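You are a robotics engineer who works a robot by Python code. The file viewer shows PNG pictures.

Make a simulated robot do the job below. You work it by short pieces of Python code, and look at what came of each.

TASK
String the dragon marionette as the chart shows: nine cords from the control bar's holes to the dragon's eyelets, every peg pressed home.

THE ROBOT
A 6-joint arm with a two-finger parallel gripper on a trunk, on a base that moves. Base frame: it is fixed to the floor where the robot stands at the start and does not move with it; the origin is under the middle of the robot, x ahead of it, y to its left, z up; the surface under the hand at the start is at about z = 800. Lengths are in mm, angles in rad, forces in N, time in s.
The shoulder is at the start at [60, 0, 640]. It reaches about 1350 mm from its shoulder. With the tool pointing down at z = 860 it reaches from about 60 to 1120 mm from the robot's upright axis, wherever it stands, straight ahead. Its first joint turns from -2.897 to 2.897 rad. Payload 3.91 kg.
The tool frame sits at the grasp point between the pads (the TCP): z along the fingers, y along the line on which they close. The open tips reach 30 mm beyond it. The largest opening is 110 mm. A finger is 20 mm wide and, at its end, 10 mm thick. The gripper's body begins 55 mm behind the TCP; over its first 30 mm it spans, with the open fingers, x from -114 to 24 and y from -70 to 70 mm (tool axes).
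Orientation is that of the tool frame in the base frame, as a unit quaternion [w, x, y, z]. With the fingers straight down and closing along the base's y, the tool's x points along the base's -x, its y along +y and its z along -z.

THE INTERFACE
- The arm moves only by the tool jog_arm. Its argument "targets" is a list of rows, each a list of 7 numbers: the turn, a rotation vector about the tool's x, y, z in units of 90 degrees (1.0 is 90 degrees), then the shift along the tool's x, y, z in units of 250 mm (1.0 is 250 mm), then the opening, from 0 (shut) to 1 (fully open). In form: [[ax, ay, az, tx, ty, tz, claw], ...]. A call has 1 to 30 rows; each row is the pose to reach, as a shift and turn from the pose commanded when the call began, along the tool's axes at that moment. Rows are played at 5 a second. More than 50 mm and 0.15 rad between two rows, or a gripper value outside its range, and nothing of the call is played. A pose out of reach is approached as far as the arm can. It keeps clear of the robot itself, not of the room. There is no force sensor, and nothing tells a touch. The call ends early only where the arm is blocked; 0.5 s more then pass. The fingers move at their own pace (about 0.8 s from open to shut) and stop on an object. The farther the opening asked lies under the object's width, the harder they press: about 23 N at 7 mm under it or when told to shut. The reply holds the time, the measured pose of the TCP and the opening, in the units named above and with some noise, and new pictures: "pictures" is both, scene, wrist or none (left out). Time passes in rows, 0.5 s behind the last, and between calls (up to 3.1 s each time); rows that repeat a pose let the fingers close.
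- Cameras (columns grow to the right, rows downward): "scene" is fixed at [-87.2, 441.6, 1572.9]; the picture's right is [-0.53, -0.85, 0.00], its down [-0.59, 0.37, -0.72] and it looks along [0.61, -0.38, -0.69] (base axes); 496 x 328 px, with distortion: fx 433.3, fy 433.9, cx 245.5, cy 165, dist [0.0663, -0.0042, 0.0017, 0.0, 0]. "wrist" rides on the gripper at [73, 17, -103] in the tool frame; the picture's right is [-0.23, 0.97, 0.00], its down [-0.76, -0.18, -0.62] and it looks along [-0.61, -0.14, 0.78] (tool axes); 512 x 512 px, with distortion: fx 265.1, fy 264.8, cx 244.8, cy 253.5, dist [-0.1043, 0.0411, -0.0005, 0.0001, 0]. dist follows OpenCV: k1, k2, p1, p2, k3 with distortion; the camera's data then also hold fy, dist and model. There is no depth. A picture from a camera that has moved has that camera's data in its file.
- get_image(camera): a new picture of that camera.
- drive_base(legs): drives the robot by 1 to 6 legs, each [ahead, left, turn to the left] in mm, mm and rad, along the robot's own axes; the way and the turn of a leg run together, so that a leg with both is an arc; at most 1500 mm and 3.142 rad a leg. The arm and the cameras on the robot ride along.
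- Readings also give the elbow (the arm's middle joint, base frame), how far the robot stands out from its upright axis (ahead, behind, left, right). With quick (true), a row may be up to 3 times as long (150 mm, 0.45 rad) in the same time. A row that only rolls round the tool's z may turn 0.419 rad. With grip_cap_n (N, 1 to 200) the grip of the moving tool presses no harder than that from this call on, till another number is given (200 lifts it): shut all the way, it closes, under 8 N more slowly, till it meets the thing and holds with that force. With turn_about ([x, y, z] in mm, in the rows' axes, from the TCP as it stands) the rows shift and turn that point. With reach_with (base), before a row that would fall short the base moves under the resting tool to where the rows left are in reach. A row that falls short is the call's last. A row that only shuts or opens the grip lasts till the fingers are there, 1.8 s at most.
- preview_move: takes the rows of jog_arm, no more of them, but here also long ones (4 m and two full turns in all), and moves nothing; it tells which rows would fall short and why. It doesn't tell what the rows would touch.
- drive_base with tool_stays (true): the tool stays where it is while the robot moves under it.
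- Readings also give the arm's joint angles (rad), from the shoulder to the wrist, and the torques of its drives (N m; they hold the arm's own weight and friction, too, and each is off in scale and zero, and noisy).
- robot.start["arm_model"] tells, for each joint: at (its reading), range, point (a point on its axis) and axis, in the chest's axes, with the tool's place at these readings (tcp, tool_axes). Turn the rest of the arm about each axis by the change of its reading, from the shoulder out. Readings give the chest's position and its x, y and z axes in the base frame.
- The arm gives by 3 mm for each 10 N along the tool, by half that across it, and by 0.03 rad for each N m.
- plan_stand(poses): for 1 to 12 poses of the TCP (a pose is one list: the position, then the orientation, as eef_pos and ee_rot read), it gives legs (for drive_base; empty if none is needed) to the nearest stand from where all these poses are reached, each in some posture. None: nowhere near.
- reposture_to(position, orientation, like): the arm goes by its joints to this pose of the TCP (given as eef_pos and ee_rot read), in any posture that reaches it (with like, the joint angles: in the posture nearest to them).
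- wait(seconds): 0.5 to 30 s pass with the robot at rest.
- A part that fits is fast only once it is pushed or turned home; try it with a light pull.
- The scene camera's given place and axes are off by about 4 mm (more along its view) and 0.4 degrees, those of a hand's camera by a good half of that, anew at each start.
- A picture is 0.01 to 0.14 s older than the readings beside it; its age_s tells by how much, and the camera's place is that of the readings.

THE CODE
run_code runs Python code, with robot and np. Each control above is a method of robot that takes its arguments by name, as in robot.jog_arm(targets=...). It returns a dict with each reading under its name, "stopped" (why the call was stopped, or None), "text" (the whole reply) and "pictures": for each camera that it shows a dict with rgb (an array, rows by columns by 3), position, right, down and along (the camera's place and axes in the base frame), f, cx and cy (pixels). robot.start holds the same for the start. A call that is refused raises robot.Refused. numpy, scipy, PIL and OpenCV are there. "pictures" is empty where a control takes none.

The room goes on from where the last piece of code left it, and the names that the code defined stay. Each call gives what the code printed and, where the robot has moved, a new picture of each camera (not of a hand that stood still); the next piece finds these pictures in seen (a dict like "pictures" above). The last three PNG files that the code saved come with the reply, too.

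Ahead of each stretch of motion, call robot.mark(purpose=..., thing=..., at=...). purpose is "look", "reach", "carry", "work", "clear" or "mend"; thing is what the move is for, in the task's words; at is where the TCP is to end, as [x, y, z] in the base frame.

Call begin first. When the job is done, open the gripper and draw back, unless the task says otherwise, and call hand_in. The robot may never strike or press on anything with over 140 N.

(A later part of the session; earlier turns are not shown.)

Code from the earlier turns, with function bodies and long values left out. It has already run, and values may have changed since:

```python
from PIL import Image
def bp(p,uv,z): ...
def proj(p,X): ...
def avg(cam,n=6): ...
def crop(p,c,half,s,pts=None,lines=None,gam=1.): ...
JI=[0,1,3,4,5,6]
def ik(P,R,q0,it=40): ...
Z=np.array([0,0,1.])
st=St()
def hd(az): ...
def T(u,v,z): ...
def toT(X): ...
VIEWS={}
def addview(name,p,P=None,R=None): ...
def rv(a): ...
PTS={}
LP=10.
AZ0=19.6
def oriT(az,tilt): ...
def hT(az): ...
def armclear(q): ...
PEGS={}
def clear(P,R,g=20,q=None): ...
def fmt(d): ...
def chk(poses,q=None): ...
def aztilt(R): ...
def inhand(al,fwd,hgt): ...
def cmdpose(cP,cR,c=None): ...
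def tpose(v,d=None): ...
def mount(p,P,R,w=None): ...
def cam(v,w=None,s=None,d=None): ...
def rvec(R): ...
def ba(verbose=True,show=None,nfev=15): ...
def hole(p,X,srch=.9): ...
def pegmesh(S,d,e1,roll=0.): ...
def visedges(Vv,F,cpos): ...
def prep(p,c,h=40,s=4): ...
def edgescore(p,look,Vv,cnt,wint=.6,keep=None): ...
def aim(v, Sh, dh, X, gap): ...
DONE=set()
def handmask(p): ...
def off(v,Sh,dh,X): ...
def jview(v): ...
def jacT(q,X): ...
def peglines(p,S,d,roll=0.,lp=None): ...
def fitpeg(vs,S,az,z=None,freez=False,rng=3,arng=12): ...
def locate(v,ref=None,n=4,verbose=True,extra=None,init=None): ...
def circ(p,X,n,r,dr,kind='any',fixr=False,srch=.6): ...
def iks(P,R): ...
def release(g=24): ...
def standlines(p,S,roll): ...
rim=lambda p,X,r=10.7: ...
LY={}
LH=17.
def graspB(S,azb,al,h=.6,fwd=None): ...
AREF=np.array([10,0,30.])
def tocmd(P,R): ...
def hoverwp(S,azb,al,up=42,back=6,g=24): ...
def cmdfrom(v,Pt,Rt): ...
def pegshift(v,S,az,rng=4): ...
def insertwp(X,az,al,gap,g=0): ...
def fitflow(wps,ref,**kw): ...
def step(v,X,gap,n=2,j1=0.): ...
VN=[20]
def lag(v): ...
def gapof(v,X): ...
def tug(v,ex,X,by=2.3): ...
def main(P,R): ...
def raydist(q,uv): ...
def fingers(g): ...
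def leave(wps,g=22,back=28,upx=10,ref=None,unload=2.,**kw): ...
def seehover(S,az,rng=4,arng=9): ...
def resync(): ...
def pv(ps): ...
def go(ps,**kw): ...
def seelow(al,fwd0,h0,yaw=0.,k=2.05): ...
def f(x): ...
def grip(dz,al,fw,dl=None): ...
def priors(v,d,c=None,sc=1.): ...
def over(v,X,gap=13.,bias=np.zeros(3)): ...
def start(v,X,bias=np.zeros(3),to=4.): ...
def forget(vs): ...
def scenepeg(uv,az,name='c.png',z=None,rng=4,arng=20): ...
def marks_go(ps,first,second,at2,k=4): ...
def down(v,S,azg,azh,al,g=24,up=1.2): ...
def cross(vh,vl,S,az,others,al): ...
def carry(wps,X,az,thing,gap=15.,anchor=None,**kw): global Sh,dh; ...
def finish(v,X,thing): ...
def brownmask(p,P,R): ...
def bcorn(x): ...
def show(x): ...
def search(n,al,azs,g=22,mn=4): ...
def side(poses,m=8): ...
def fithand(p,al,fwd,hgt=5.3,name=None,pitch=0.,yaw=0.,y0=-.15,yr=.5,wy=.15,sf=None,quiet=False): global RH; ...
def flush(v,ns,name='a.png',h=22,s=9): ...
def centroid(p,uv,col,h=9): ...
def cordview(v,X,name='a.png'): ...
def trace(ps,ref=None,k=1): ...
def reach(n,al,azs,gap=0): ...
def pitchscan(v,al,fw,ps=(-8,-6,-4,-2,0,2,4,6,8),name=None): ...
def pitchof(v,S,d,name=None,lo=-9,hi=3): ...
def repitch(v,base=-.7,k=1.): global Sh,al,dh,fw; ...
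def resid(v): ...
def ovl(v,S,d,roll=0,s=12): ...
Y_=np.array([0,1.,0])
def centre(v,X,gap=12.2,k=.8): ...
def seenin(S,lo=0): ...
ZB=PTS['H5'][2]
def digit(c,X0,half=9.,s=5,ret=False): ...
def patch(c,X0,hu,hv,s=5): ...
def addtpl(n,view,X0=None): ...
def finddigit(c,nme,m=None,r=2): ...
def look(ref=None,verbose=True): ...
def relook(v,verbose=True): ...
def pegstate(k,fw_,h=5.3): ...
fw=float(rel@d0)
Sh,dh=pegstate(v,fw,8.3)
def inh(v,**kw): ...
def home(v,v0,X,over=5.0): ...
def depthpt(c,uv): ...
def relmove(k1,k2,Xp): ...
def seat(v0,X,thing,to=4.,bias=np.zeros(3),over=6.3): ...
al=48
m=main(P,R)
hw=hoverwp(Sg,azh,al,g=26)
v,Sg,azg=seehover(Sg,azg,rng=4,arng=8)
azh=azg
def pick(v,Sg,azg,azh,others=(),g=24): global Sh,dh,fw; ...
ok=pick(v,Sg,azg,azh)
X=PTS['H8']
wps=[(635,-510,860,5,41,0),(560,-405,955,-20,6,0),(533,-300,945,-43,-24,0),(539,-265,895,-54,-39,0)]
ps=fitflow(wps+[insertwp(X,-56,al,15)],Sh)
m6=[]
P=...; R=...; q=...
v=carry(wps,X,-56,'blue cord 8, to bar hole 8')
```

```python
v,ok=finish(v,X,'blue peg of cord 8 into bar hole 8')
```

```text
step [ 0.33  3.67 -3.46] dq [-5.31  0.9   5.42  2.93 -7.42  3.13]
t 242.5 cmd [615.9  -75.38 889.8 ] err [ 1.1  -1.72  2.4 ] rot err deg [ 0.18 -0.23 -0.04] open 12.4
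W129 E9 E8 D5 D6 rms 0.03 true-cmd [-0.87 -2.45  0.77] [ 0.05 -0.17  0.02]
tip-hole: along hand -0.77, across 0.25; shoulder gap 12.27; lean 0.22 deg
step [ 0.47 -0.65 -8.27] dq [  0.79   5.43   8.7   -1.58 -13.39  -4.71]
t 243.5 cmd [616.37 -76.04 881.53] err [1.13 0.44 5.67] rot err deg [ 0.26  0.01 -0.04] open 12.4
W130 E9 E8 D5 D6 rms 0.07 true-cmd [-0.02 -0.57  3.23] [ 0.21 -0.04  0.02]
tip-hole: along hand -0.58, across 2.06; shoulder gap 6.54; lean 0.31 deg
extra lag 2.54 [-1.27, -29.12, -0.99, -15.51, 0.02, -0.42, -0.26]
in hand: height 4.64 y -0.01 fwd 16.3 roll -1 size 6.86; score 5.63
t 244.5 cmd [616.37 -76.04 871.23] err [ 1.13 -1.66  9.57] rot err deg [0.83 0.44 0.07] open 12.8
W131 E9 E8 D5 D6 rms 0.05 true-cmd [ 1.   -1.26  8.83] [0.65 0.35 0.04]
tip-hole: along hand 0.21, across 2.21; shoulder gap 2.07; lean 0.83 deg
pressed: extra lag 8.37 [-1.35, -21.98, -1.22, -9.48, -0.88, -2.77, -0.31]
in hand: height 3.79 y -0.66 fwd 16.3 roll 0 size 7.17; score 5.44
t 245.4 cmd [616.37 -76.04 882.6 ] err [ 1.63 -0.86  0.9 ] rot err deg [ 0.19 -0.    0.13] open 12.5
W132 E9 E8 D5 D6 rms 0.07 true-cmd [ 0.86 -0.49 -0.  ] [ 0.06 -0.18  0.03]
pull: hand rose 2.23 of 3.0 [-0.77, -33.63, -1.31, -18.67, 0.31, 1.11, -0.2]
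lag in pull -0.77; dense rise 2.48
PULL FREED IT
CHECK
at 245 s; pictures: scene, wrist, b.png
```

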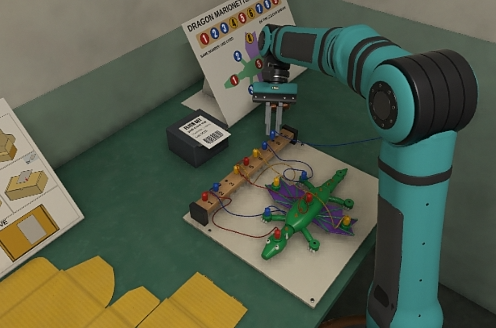

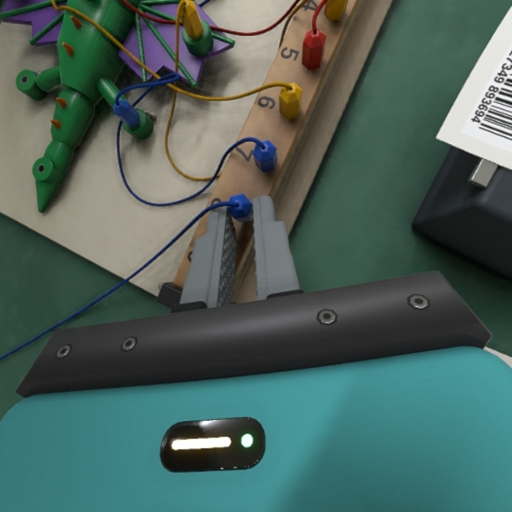

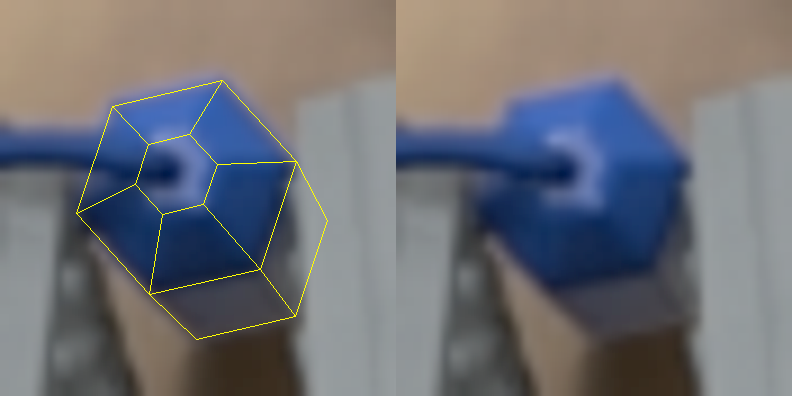

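```python
for k in('W129','W130','W131','W132'):
    S_,d_=pegstate(k,16.3,4.5)
addview('Sx',avg('scene',16));cs=cam('Sx')
Image.fromarray(np.hstack([crop(cs,proj(cs,X+Z*12),(16,16),25,lines=l,gam=.7)[0] for l in(standlines(cs,X,0)+standlines(cs,PTS['H7'],0),None)])).save('a.png')
Image.fromarray(np.hstack([crop(VIEWS[k],(240,212),(20,26),10,gam=.6)[0] for k in ('W129','W130','W131','W132')])).save('c.png')
```

```text
in hand: height 4.61 y -0.05 fwd 16.3 roll -1 size 6.89; score 5.67
W129 rear-hole along -0.76 across 0.11 AREF along -5.37 across 0.17 z 28.59 corner above bar 15.18
W129 pitch -0.5 [ 2.  3.  3.  3.  2.  3.  4.  5.  5.  3.  8. 13. 13.  9.  5.  2.  2.  1.]
in hand: height 4.64 y -0.02 fwd 16.3 roll -2 size 6.86; score 5.63
W130 rear-hole along -0.44 across 1.94 AREF along -5.09 across 1.96 z 22.87 corner above bar 9.41
W130 pitch -1.5 [ 0.  0.  0.  0.  1.  1.  1.  2.  4.  8. 11. 11.  8.  4.  2.  1.  1.  1.]
in hand: height 3.79 y -0.65 fwd 16.3 roll 0 size 7.17; score 5.44
W131 rear-hole along -0.22 across 1.39 AREF along -4.02 across 2.05 z 18.45 corner above bar 4.84
W131 pitch 1.0 [ 0.  0.  0.  0.  1.  1.  1.  1.  1.  1.  3.  7. 12. 15. 12.  6.  2.  2.]
in hand: height 3.79 y -0.67 fwd 16.3 roll -1 size 7.20; score 5.39
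W132 rear-hole along -0.59 across 1.86 AREF along -4.38 across 2.53 z 20.62 corner above bar 7.21
W132 pitch 1.2 [ 0.  0.  0.  0.  1.  1.  1.  1.  1.  1.  2.  5.  9. 12. 10.  6.  3.  2.]
at 245 s; pictures: b.png, a.png, c.png
```

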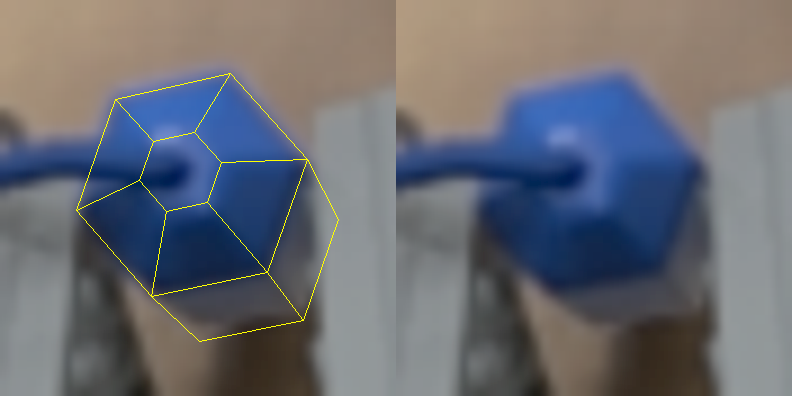

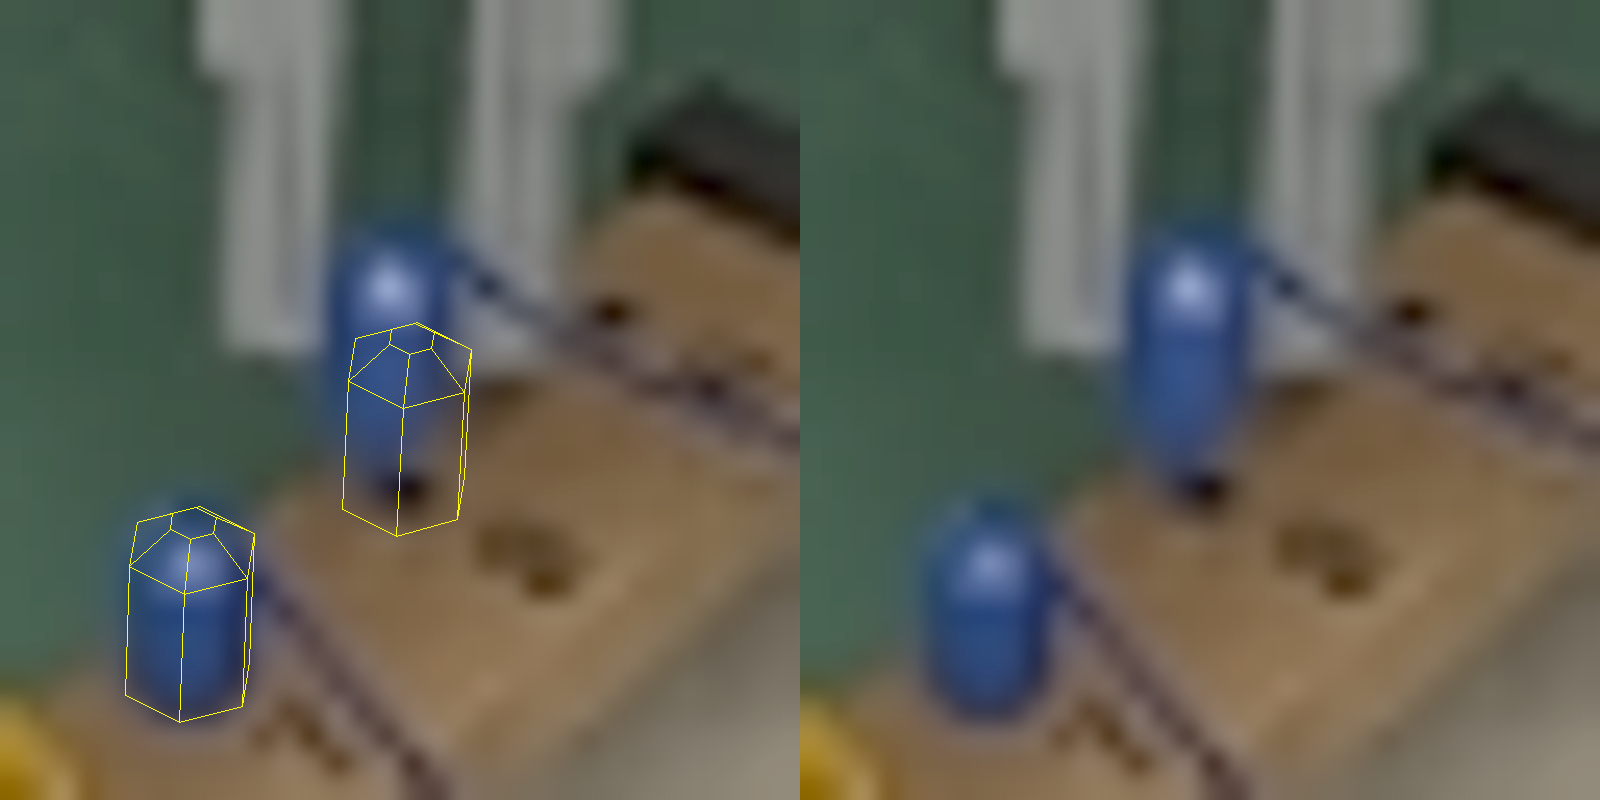

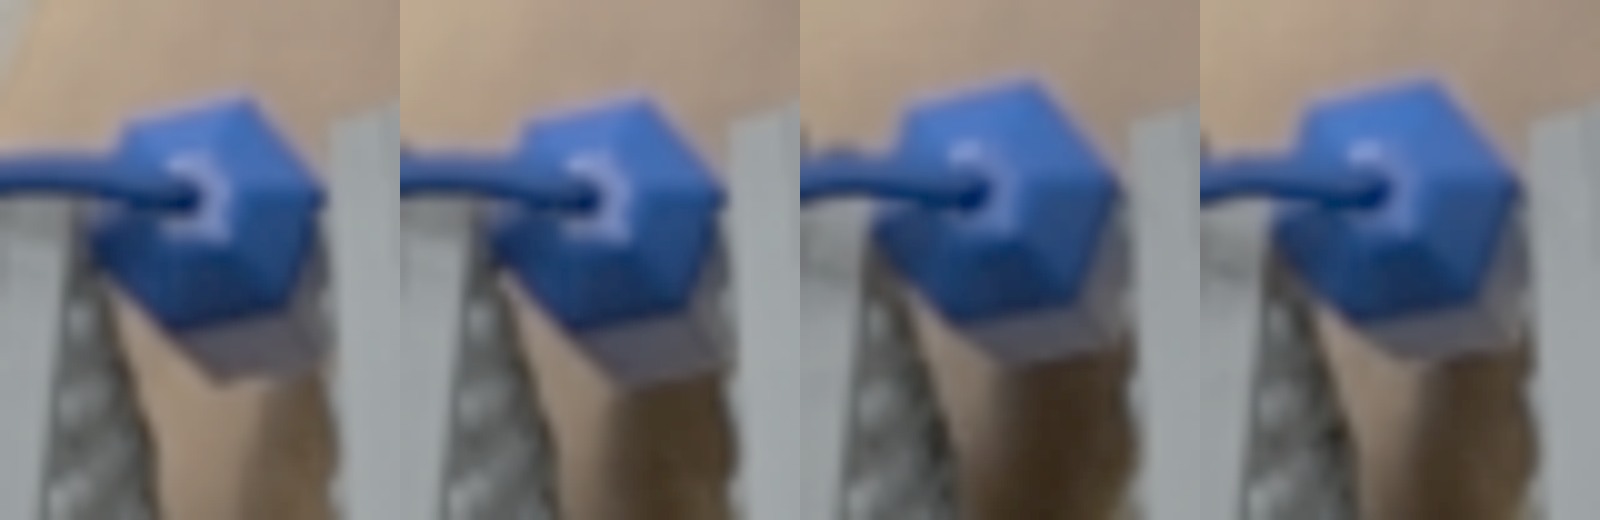

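```python
fw=10.5;Sh,dh,_=fithand(VIEWS[v],al,fw,hgt=5.,name='b.png');S2,d2,pt=pitchof(v,Sh,dh,name='a.png',lo=-6,hi=8);print(Sh,S2,d2)
LP0=LP;LP=8.5
rear=Sh-dh*LH;dh=rv(Y_*np.radians(pt+.7))@dh;Sh=rear+dh*LH;off(v,Sh,dh,X)
robot.mark(purpose='mend',thing='blue peg of cord 8: it missed bar hole 8, line it up again',at=(st.P-Z*6).tolist())
dl=step(v,X,11.);go([(st.P+dl*[.6,.6,0]+Z*1.5,st.R,0),(st.P+dl,st.R,0)]);v=look();off(v,Sh,dh,X);cordview(v,X,'c.png')
```

```text
in hand: height 5.28 y 0.05 fwd 10.5 roll -0 size 6.92; score 5.51
W132 pitch 2.2 [ 1.  1.  1.  1.  1.  2.  5.  9. 12. 11.  7.  3.  2.  2.  2.]
[-0.95  0.05 34.27] [-0.45  0.05 34.7 ] [-0.64  0.    0.77]
tip-hole: along hand -0.39, across 2.65; shoulder gap 10.15; lean 2.92 deg
step [-1.26 -2.37  0.85] dq [ 3.78 -1.51  0.33 -2.34  2.07 -3.11]
t 246.1 cmd [615.11 -78.41 883.46] err [ 3.39 -0.19  0.94] rot err deg [ 0.19 -0.    0.13] open 12.5
W133 E9 E8 D5 D6 rms 0.04 true-cmd [ 0.94 -0.18 -0.19] [ 0.09 -0.13  0.05]
tip-hole: along hand -0.15, across 0.28; shoulder gap 10.84; lean 2.97 deg
at 246 s; pictures: scene, wrist, b.png, a.png, c.png
```

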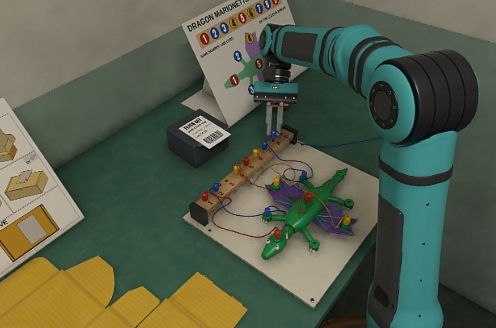

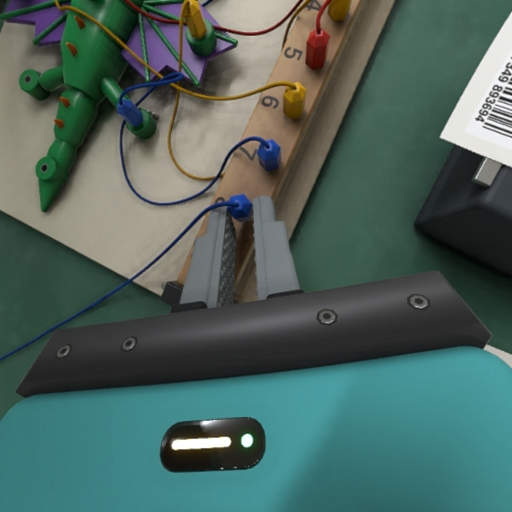

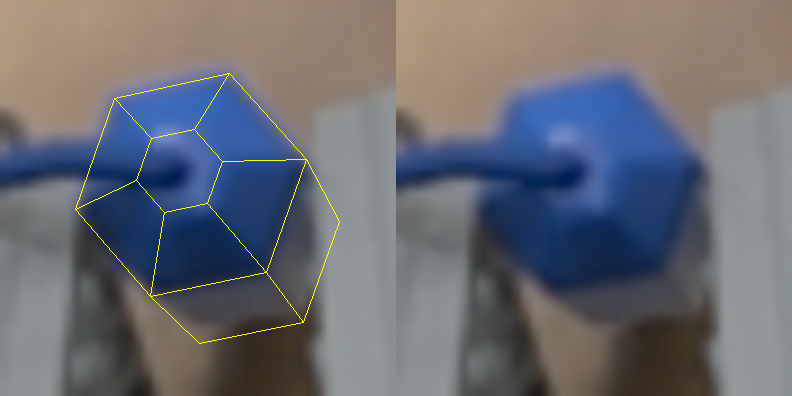

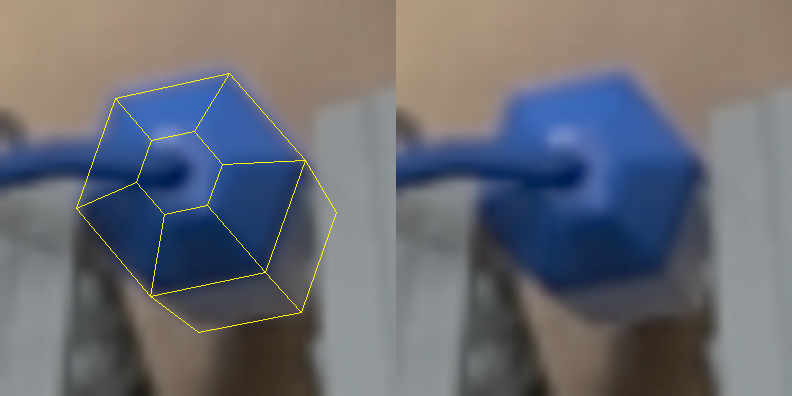

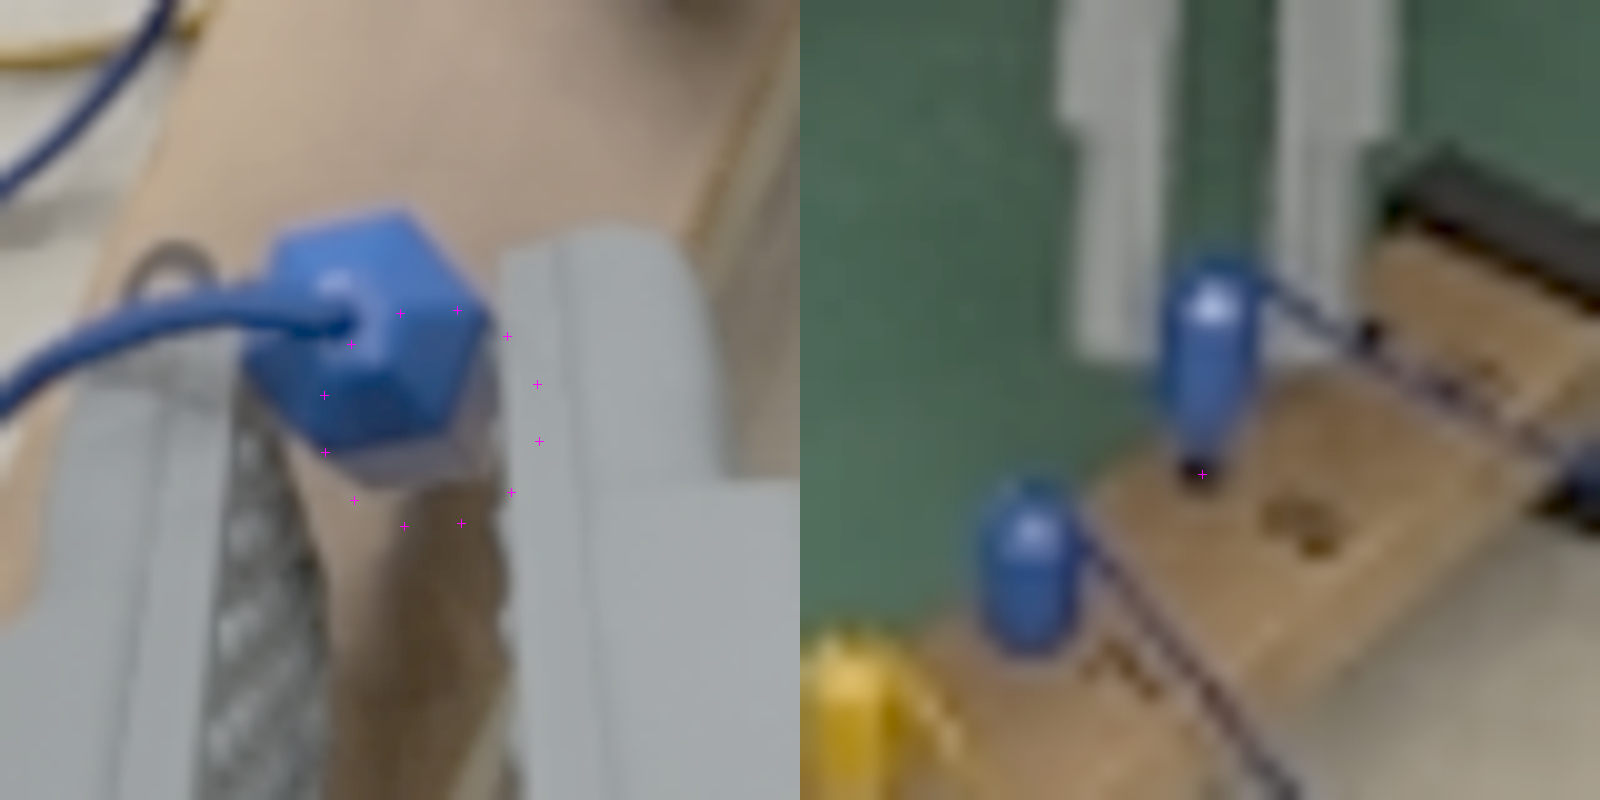

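```python
robot.mark(purpose='work',thing='blue peg of cord 8 into bar hole 8',at=(st.P-Z*8).tolist())
v0=v;P,R=tpose(v);cz=(P+R@np.array([-10,0,30.]))[2]-ZB;print(cz)
Pn=st.P+hT(-56)*.5-hT(34)*.25
r=go([(Pn-Z*z,st.R,0) for z in(1.,4.,cz+.3)]);v=look();forget([v]);off(v,Sh,dh,X);pegstate(v,fw,5.3);print('lag',(lag(v)-lag(v0))[2],r['joint torques']);cordview(v,X,'c.png')
```

```text
7.887805421233679
t 247.2 cmd [615.36 -78.9  875.27] err [2.24 0.   3.03] rot err deg [ 0.39 -0.07  0.05] open 12.5
W134 E8 D5 D6 rms 0.03 true-cmd [ 0.53 -0.08  1.44] [ 0.28 -0.12 -0.  ]
tip-hole: along hand -0.12, across -0.01; shoulder gap 4.32; lean 3.11 deg
in hand: height 5.28 y 0.07 fwd 10.5 roll 0 size 6.93; score 5.35
W134 rear-hole along 1.24 across -0.15 AREF along -4.05 across -0.18 z 14.81 corner above bar 1.35
W134 pitch 2.2 [ 0.  0.  1.  0.  0.  0.  1.  0.  0.  1.  1.  2.  5. 11. 15. 14.  8.  4.]
lag 1.6720759827376241 [-1.39, -30.63, -0.76, -15.32, -0.43, 0.81, -0.2]
at 247 s; pictures: scene, wrist, b.png, c.png
```

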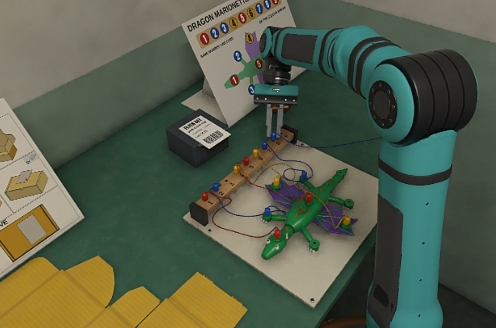

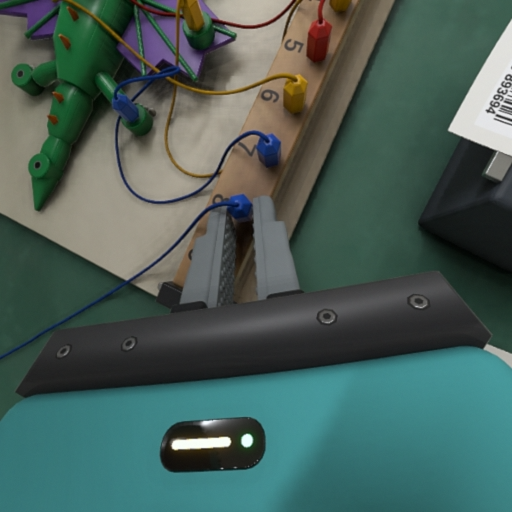

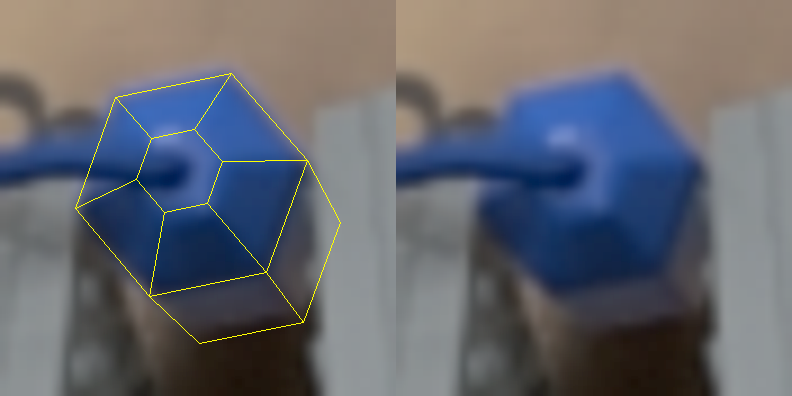

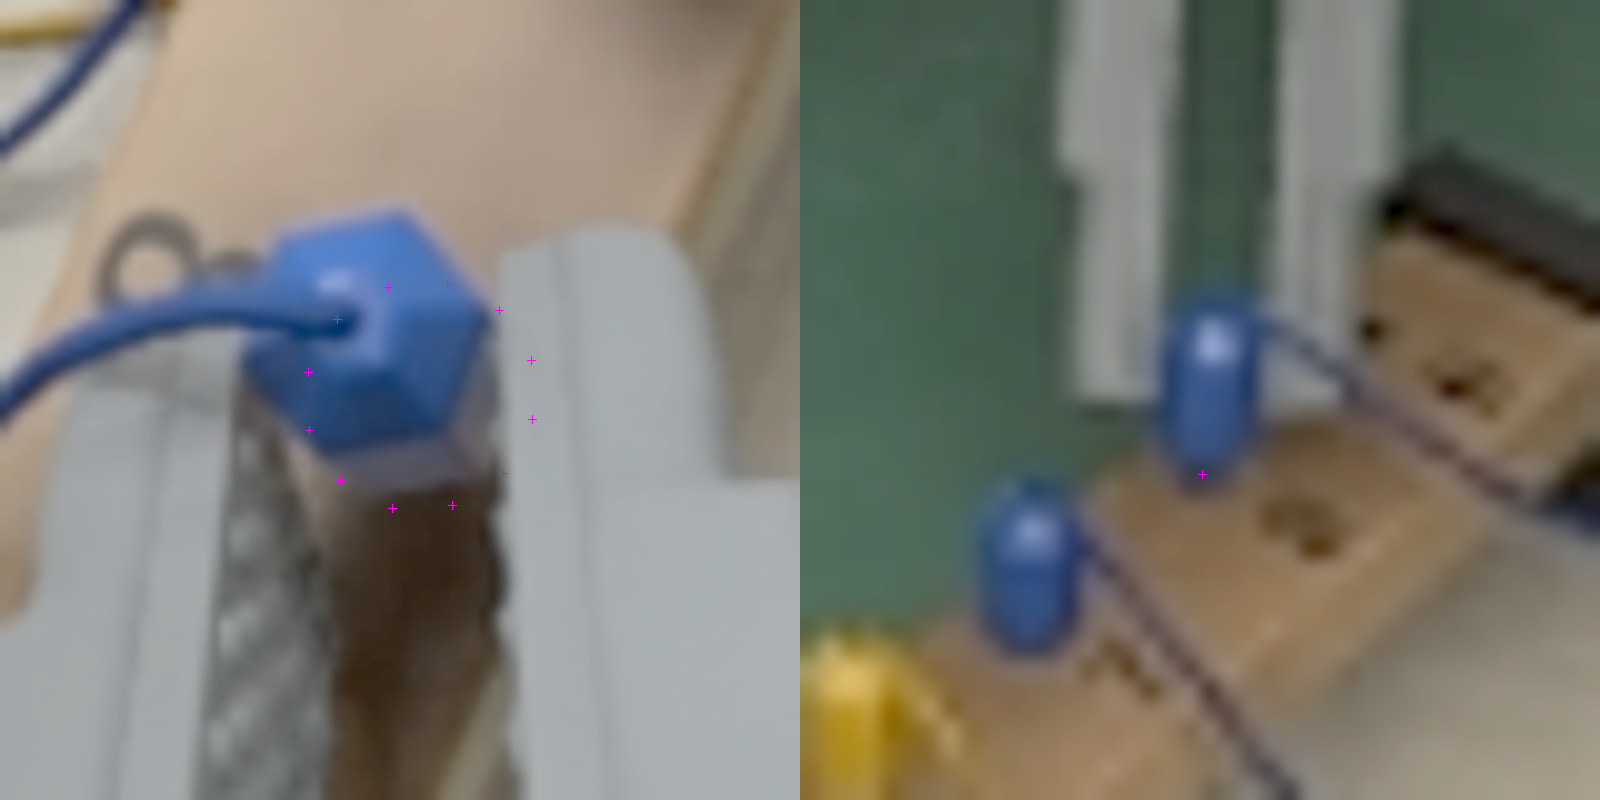

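```python
robot.mark(purpose='mend',thing='blue peg of cord 8, standing in bar hole 8: grip it higher',at=(st.P+Z*7).tolist())
P1=st.P+Z*1.;P2=P1+Z*6.8-hT(-56)*4.5
r=go([(P1,st.R,17.5/110),(P1,st.R,17.5/110),(P2,st.R,17.5/110)])
v=look();forget([v]);P,R=tpose(v);A=P+R@AREF;print('AREF along %.2f across %.2f z %.2f'%((A-X)@hT(-56),(A-X)@hT(34),(A-X)[2]))
addview('Sx',avg('scene',12));cs=cam('Sx')
Image.fromarray(np.hstack([crop(cam(v),(240,215),(32,32),12,lines=standlines(cam(v),X,5),gam=.6)[0],crop(cs,proj(cs,X+Z*12),(16,16),24,lines=standlines(cs,X,5),gam=.7)[0]])).save('a.png')
```

```text
t 248.6 cmd [611.74 -76.23 883.07] err [1.76 0.23 1.43] rot err deg [-0.08  0.13 -0.03] open 18.0
W135 E9 E8 D5 D6 rms 0.06 true-cmd [ 0.91  0.59 -0.05] [-0.14  0.1  -0.07]
AREF along -8.61 across 0.48 z 21.10
at 249 s; pictures: scene, wrist, a.png
```

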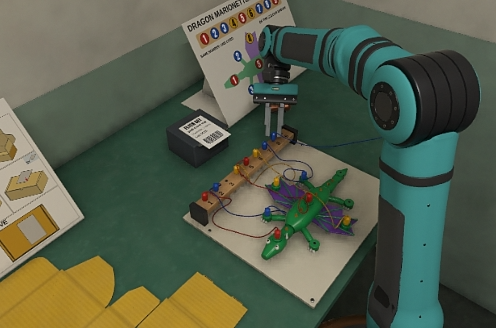

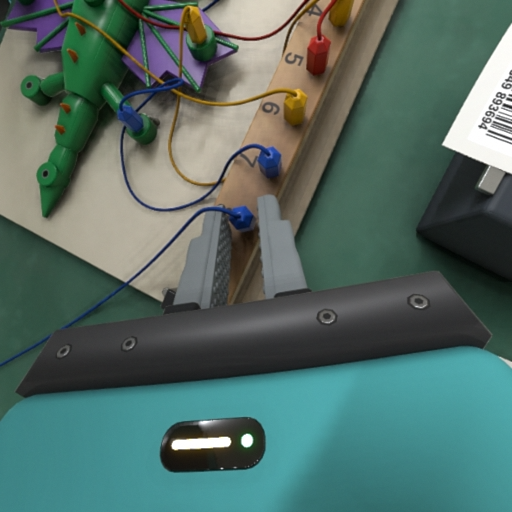

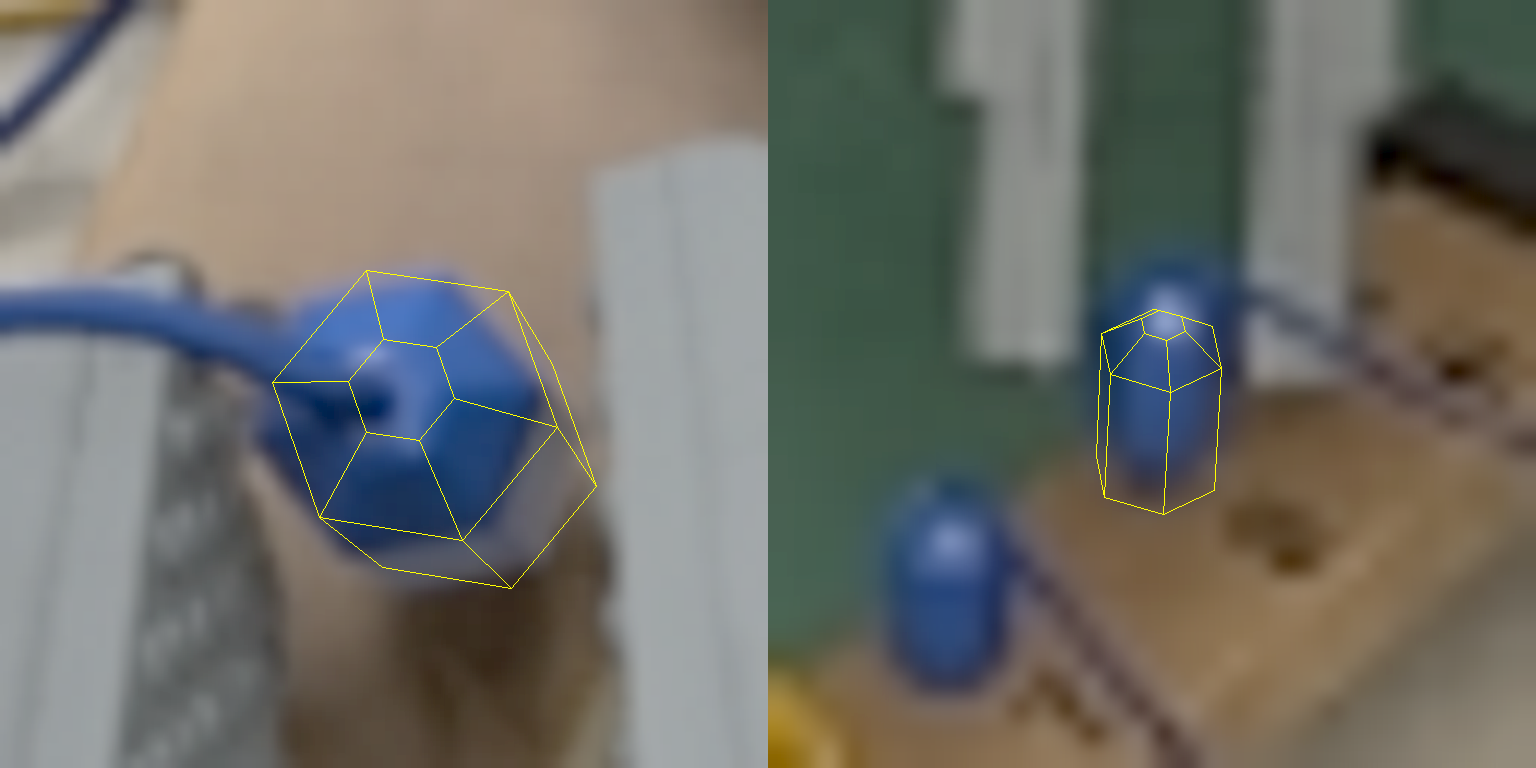

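```python
r=go([(st.P-hT(34)*.5,st.R,0.)]);v0=look();forget([v0]);P,R=tpose(v0);rel=R.T@(X+Z*5.2-P)-AREF;_,d0,n0=inhand(al,0,0);fw=float(rel@d0)
Sh,dh=pegstate(v0,fw,float(rel@n0)+.8);off(v0,Sh,dh,X)
robot.mark(purpose='work',thing='blue peg of cord 8, pressed home in bar hole 8',at=(st.P-Z*5).tolist())
v,ex=home(v0,v0,X,over=5.8);forget([v]);pegstate(v,fw,(Sh-AREF)@n0)
if ex>3.3:
    vp=v;v=tug(v,ex,X,3.);forget([v]);print('lag in pull %.2f; dense rise %.2f'%((lag(v)-lag(v0))[2],relmove(vp,v,X)[0][2]))
```

```text
t 249.6 cmd [611.45 -76.64 883.07] err [1.95 0.74 1.73] rot err deg [0.13 0.28 0.06] open 13.0
W136 E8 D5 D6 rms 0.05 true-cmd [ 1.17  0.89 -0.08] [ 0.01  0.17 -0.07]
in hand: height 10.15 y 0.27 fwd 15.9 roll -0 size 6.77; score 5.61
W136 rear-hole along 1.53 across 0.66 AREF along -8.62 across 0.38 z 21.14 corner above bar 7.66
W136 pitch 2.2 [ 1.  1.  1.  0.  1.  1.  2.  2.  1.  1.  1.  3.  8. 14. 18. 16. 10.  4.]
tip-hole: along hand 1.43, across 0.65; shoulder gap 5.19; lean 0.22 deg
t 250.4 cmd [611.45 -76.64 872.08] err [ 1.85 -0.26  7.92] rot err deg [ 0.38  0.36 -0.04] open 13.0
W137 E9 E8 D5 D6 rms 0.06 true-cmd [0.81 0.52 5.92] [ 0.31  0.31 -0.11]
tip-hole: along hand 1.15, across 0.27; shoulder gap 0.29; lean 0.52 deg
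pressed: extra lag 6.09 [1.69, -25.45, -0.92, -13.07, -1.2, -1.23, -0.24]
in hand: height 10.14 y 0.15 fwd 15.9 roll -0 size 6.76; score 5.49
in hand: height 10.14 y 0.15 fwd 15.9 roll -0 size 6.76; score 5.49
W137 rear-hole along 1.36 across 0.09 AREF along -8.78 across -0.06 z 16.28 corner above bar 2.73
W137 pitch 2.2 [ 0.  0.  0.  0.  1.  1.  1.  1.  0.  1.  1.  2.  7. 14. 18. 16. 10.  4.]
t 251.3 cmd [611.45 -76.64 881.17] err [ 1.55  1.04 -0.17] rot err deg [-0.04 -0.16 -0.3 ] open 13.0
W138 E9 E8 D5 D6 rms 0.04 true-cmd [ 0.5   0.69 -1.34] [-0.09 -0.16 -0.16]
pull: hand rose 1.64 of 3.0 [1.27, -37.2, -1.39, -20.35, -0.03, 2.71, -0.15]
lag in pull -1.36; dense rise 1.46
at 251 s; pictures: scene, wrist, b.png
```

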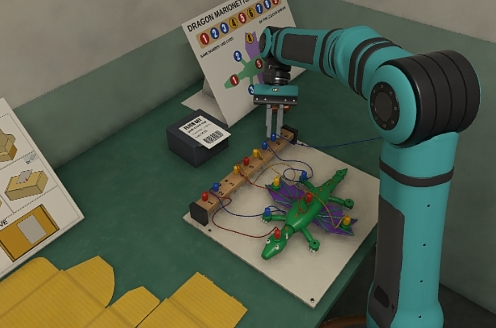

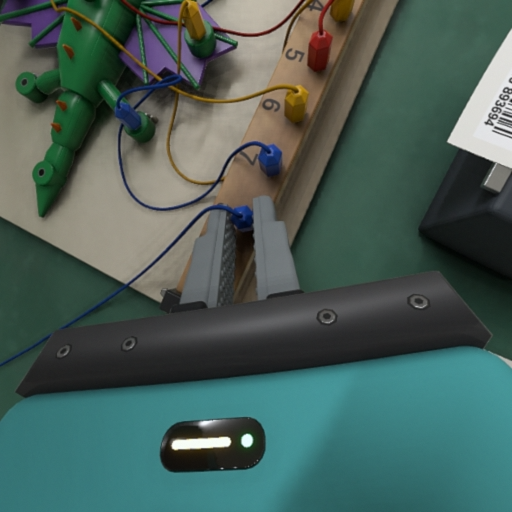

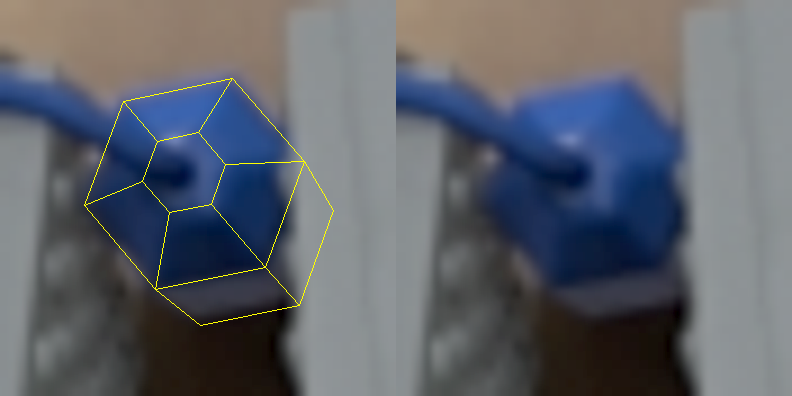

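```python
robot.mark(purpose='work',thing='blue peg of cord 8: the pull freed it, lift it clear of bar hole 8',at=(st.P+Z*15).tolist())
Sh=Sh+dh*.3;fw+=.3
repitch(v);print(Sh,dh)
Pc=st.P+st.R@Sh;R2=oriT(-56,al-90);P,R=tpose(v);o=(P+R@Sh-X)*[1,1,0]
ps=[(st.P+Z*5,st.R,0),(st.P+Z*11,st.R,0),(Pc+Z*15-R2@Sh,R2,0),(Pc+Z*12-R2@Sh-o*.5,R2,0)];print(chk(ps));go(ps)
v=look();Sh,dh,_=inh(v,name='b.png');pitchof(v,Sh,dh,lo=-5,hi=5);off(v,Sh,dh,X);cordview(v,X,'c.png')
```

```text
W138 pitch 2.5 [ 1.  1.  2.  2.  2.  1.  1.  1.  2.  6. 13. 18. 17.]
al 51.2 fw 15.6
[-7.66  0.27 35.87] [-0.63  0.    0.78]
n 4 q [0.23 0.17 1.78 0.26 1.81 0.39] margin 0.15 upperarm 102 maxdq 0.04 | body 55 box 99 brown 39 cam 164 flange 132 stalk 212 fing 9 arm 166
t 252.4 cmd [609.83 -75.56 894.14] err [ 1.37 -0.54  0.56] rot err deg [ 0.34 -0.06 -0.15] open 13.0
W139 E9 E8 D5 D6 rms 0.04 true-cmd [-0.31 -0.33 -0.63] [ 0.21 -0.12 -0.15]
in hand: height 10.08 y 0.10 fwd 15.6 roll -1 size 6.75; score 5.68
W139 pitch -0.2 [ 3.  4.  4.  6. 12. 14. 10.  6.  5.  6. 11.]
tip-hole: along hand -0.03, across -1.23; shoulder gap 14.43; lean 0.33 deg
at 252 s; pictures: scene, wrist, b.png, c.png
```

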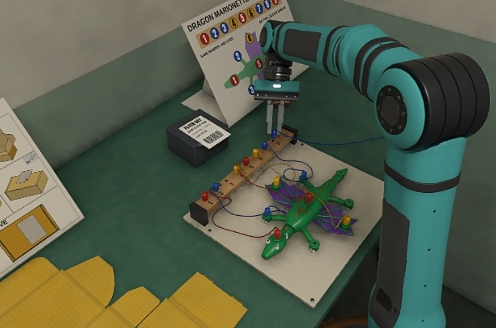

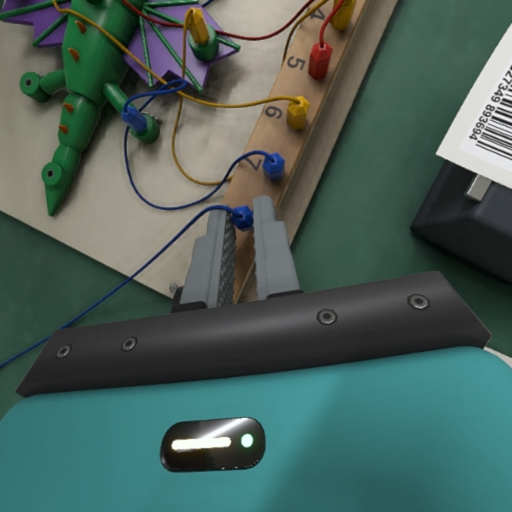

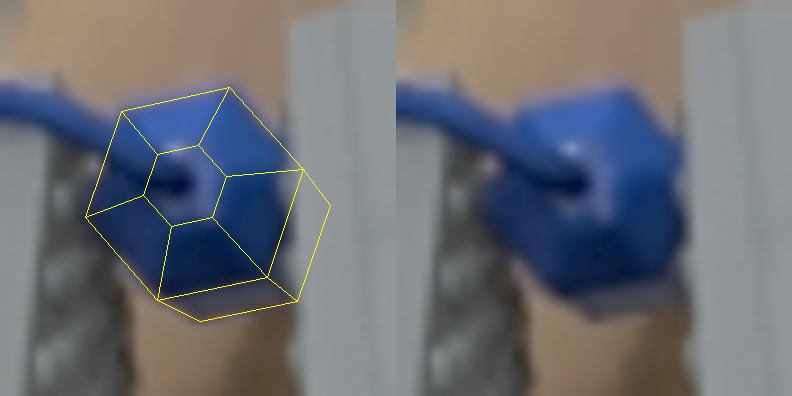

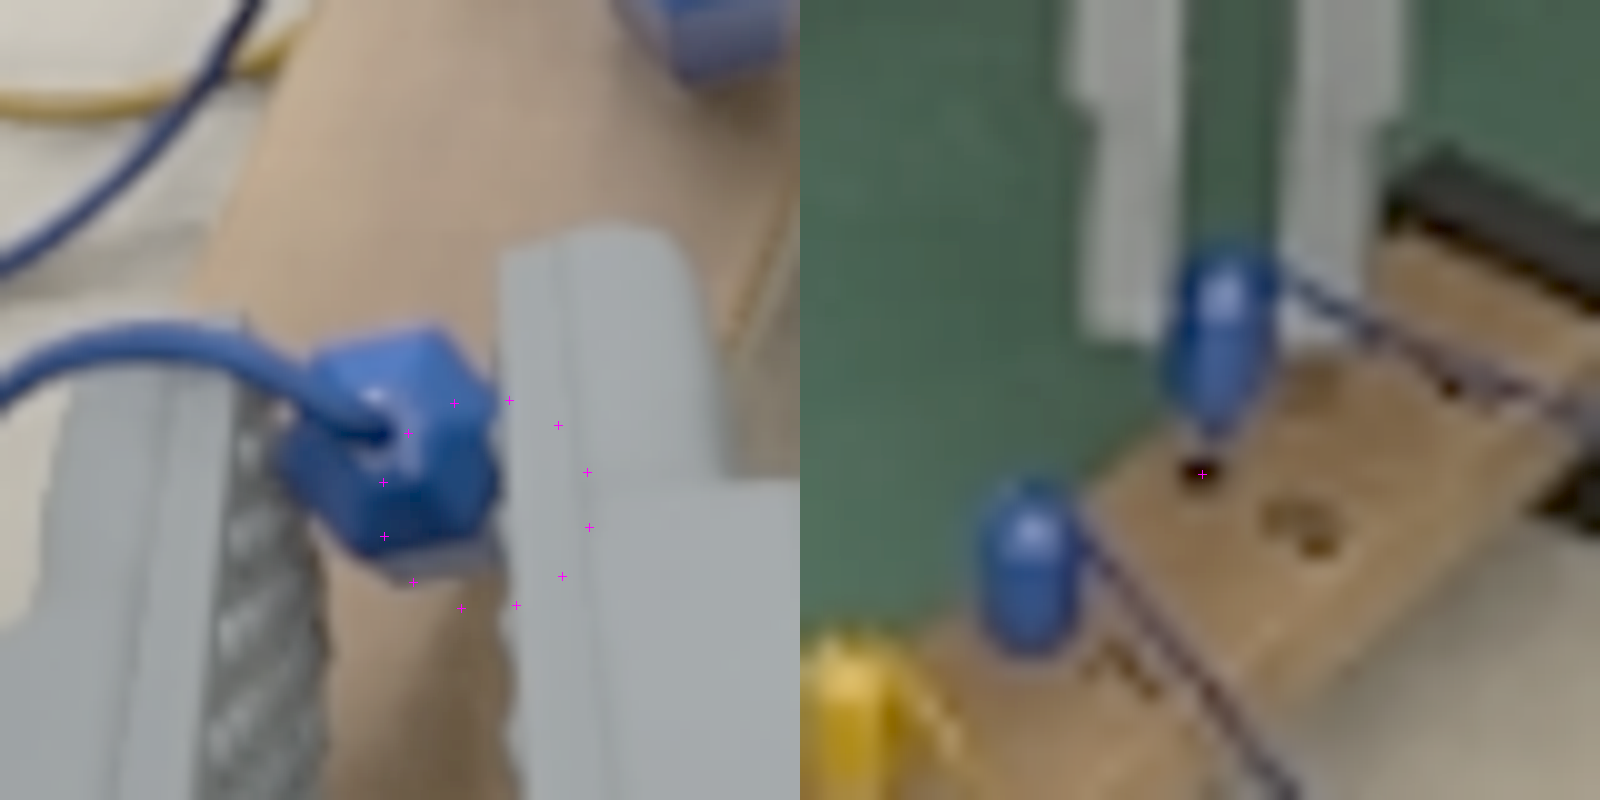

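```python
LP=9.5
def seat(v0,X,thing,to=4.,bias=np.zeros(3),over=6.3):
    robot.mark(purpose='work',thing=thing,at=(st.P-Z*gapof(v0,X)).tolist())
    v=start(v0,X,bias,to);ex=(lag(v)-lag(v0))[2];P,R=tpose(v);o=np.hypot(*(P+R@(Sh+dh*LP)-X)[:2])
    S1=inh(v0,quiet=True)[0];S2,_,im=inh(v,name='b.png')
    if ex>2.3 or o>1.3 or gapof(v,X)>6.3 or np.linalg.norm(S2-S1)>1.: print('NOT IN?');return v,False
    v,ex=home(v,v0,X,over=over)
    if not(ex>3.3 and gapof(v,X)<2.): print('NOT HOME?');return v,False
    vp=v;v=tug(v,ex,X,3.);rise=relmove(vp,v,X)[0][2];print('lag in pull %.2f; dense rise %.2f'%((lag(v)-lag(v0))[2],rise))
    if rise>.25: print('PULL FREED IT')
    return v,rise<=.25
def finish(v,X,thing):
    global V0
    P,R=tpose(v);o=np.hypot(*(P+R@(Sh+dh*LP)-X)[:2]);moved=0
    if o>.9 or gapof(v,X)>16:
        va=v;v,o=centre(v,X,12.);moved=np.hypot(*(lag(v)-lag(va))[:2])
    if o>1.2 or moved>1.1: v,o=centre(v,X,11.)
    if o>1.4: print('NOT CENTRED');return v,False
    V0=v;n1=VN[0];v,ok=seat(v,X,thing);forget(['W%d'%i for i in range(n1,VN[0])]);print('seated' if ok else 'CHECK');return v,ok
v,ok=finish(v,X,'blue peg of cord 8 into bar hole 8, second press')
```

```text
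step [ 0.75  0.96 -2.43] dq [-1.65  2.05  1.99  0.74 -4.3   0.49]
t 253.3 cmd [610.43 -74.79 891.7 ] err [-0.43  2.09  1.7 ] rot err deg [ 0.34 -0.06 -0.15] open 13.0
W140 E9 E8 D5 D6 rms 0.05 true-cmd [-0.86  0.68  0.06] [ 0.24 -0.11 -0.15]
tip-hole: along hand -1.07, across 0.25; shoulder gap 12.69; lean 0.35 deg
step [ 0.71 -0.84 -1.69] dq [ 0.98  2.29  0.25 -0.74 -2.23 -1.54]
t 254.2 cmd [611.   -75.46 890.01] err [ 1.7   0.06 -0.31] rot err deg [ 0.34 -0.06 -0.15] open 13.0
W141 E9 E8 D5 D6 rms 0.04 true-cmd [-0.33  0.02 -0.15] [ 0.2  -0.12 -0.11]
tip-hole: along hand 0.63, across -0.19; shoulder gap 10.79; lean 0.32 deg
step [-0.4   0.53 -6.79] dq [ -0.62   2.69   9.48  -0.36 -11.92  -2.58]
t 255.1 cmd [610.6  -74.94 883.23] err [ 1.1  -1.96  3.67] rot err deg [ 0.44 -0.21 -0.1 ] open 13.0
W142 E9 E8 D5 D6 rms 0.05 true-cmd [-0.06 -0.63  2.15] [ 0.37 -0.13 -0.17]
tip-hole: along hand 0.52, across -0.23; shoulder gap 6.33; lean 0.48 deg
extra lag 2.33 [-0.12, -30.05, -1.23, -16.97, -0.4, 0.53, -0.23]
in hand: height 10.14 y -0.03 fwd 15.6 roll -1 size 6.78; score 5.47
NOT IN?
CHECK
at 255 s; pictures: scene, wrist, b.png
```

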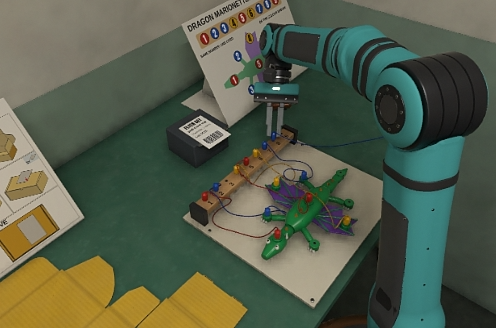

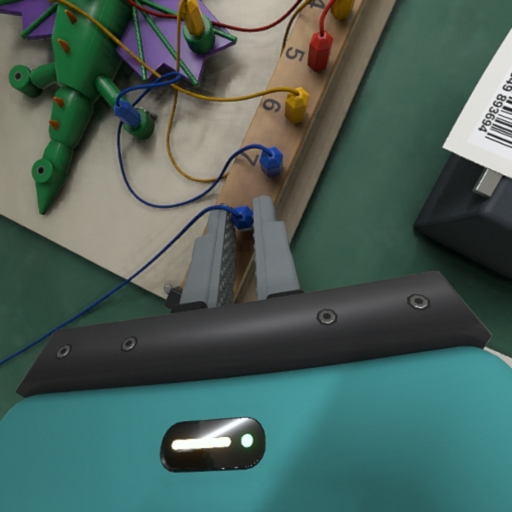

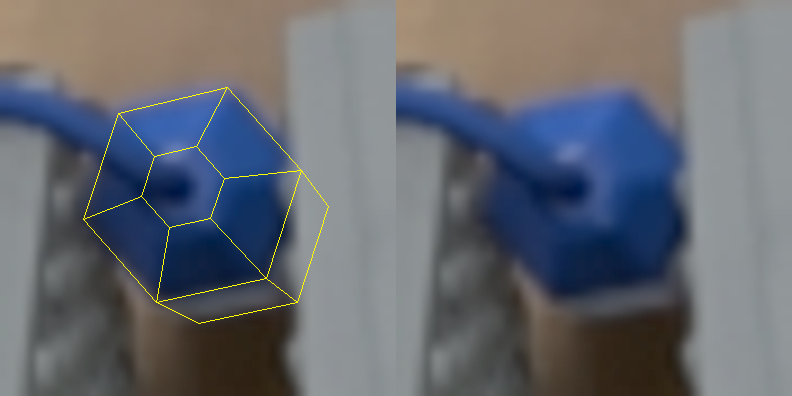

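```python
def presspull(v,v0,X,over=6.3):
    v,ex=home(v,v0,X,over=over);forget([v])
    if not(ex>3.3 and gapof(v,X)<2.): print('NOT HOME?');return v,False
    vp=v;v=tug(v,ex,X,3.);forget([v]);rise=relmove(vp,v,X)[0][2];print('lag in pull %.2f; dense rise %.2f'%((lag(v)-lag(v0))[2],rise))
    if rise>.25: print('PULL FREED IT')
    return v,rise<=.25
v,ok=presspull(v,V0,X,5.8);print(ok)
```

```text
t 255.9 cmd [610.6  -74.94 873.42] err [1.9  0.04 6.28] rot err deg [ 0.52  0.04 -0.11] open 13.0
W143 E9 E8 D5 D6 rms 0.03 true-cmd [ 0.16 -0.31  5.24] [ 0.33  0.11 -0.11]
tip-hole: along hand 0.37, across 0.02; shoulder gap -0.34; lean 0.44 deg
pressed: extra lag 5.46 [-2.08, -24.66, -1.14, -12.87, -0.3, -1.3, -0.22]
in hand: height 10.16 y 0.04 fwd 15.6 roll 2 size 6.77; score 5.27
t 256.6 cmd [610.6  -74.94 881.89] err [ 1.7   0.34 -1.99] rot err deg [ 0.05 -0.35  0.02] open 13.0
W144 E9 E8 D5 D6 rms 0.05 true-cmd [-0.03  0.02 -3.03] [-0.   -0.27 -0.12]
pull: hand rose 0.05 of 3.0 [-2.26, -35.35, -1.05, -19.92, 0.74, 2.53, -0.14]
lag in pull -2.95; dense rise -0.03
True
at 257 s; pictures: scene, wrist
```

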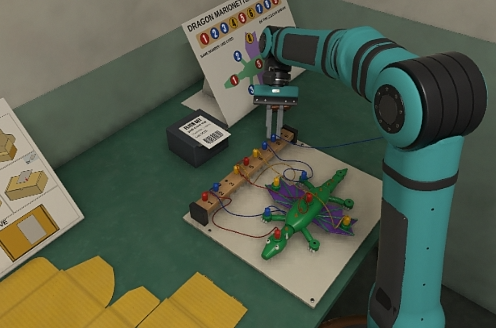

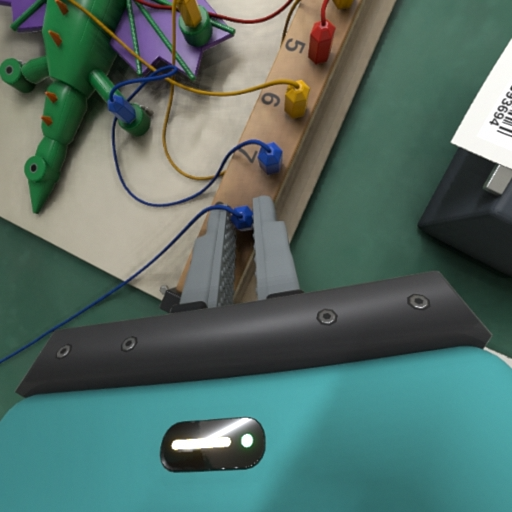

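```python
DONE.add('H8'); PEGS['h8']=(541.7,-261.3,868,7)
c=cam(v);print([toT(bp(c,np.array(p,float),802)) for p in[(0,362),(45,335)]])
Sg=T(325,-534,805.9);azg=AZ0-131;al=53;azh=azg
P,R=graspB(Sg,azh,al);m=main(P,R);q=np.zeros(7);q[JI]=m[0];print(m,'ua %.0f'%armclear(q),fmt(clear(P,R,24,q)))
hw=hoverwp(Sg,azh,al,g=26,up=45,back=8)
ps=leave([(530,-345,920,-68,-22,24),(420,-465,915,-104,22,26),hw],back=34,upx=3);print(chk(ps[2:]),fmt(side(ps[2:])))
r=marks_go(ps,'the blue peg in bar hole 8','second peg of blue cord 8',graspB(Sg,azh,al)[0])
```

```text
[array([ 365.97, -475.8 ,  802.  ]), array([ 402.07, -427.67,  802.  ])]
(array([ 0.4 ,  0.04,  2.15, -1.03,  1.19,  2.08]), 0.41) ua 129 body 37 box 83 brown 115 cam 14 flange 58 stalk 36 fing 0 arm 88
n 20 q [ 0.39  0.    2.11 -1.    1.25  2.01] margin 0.15 upperarm 103 maxdq 0.14 | body 71 box 110 brown 52 cam 58 flange 102 stalk 79 fing 6 arm 132 body 64 box 110 brown 52 cam 58 flange 102 stalk 79
t 261.6 cmd [ 499.26 -356.94  870.37] err [-0.26 -2.16 -0.47] rot err deg [ 0.07 -0.14  0.14] open 25.6
at 262 s; pictures: scene, wrist
```

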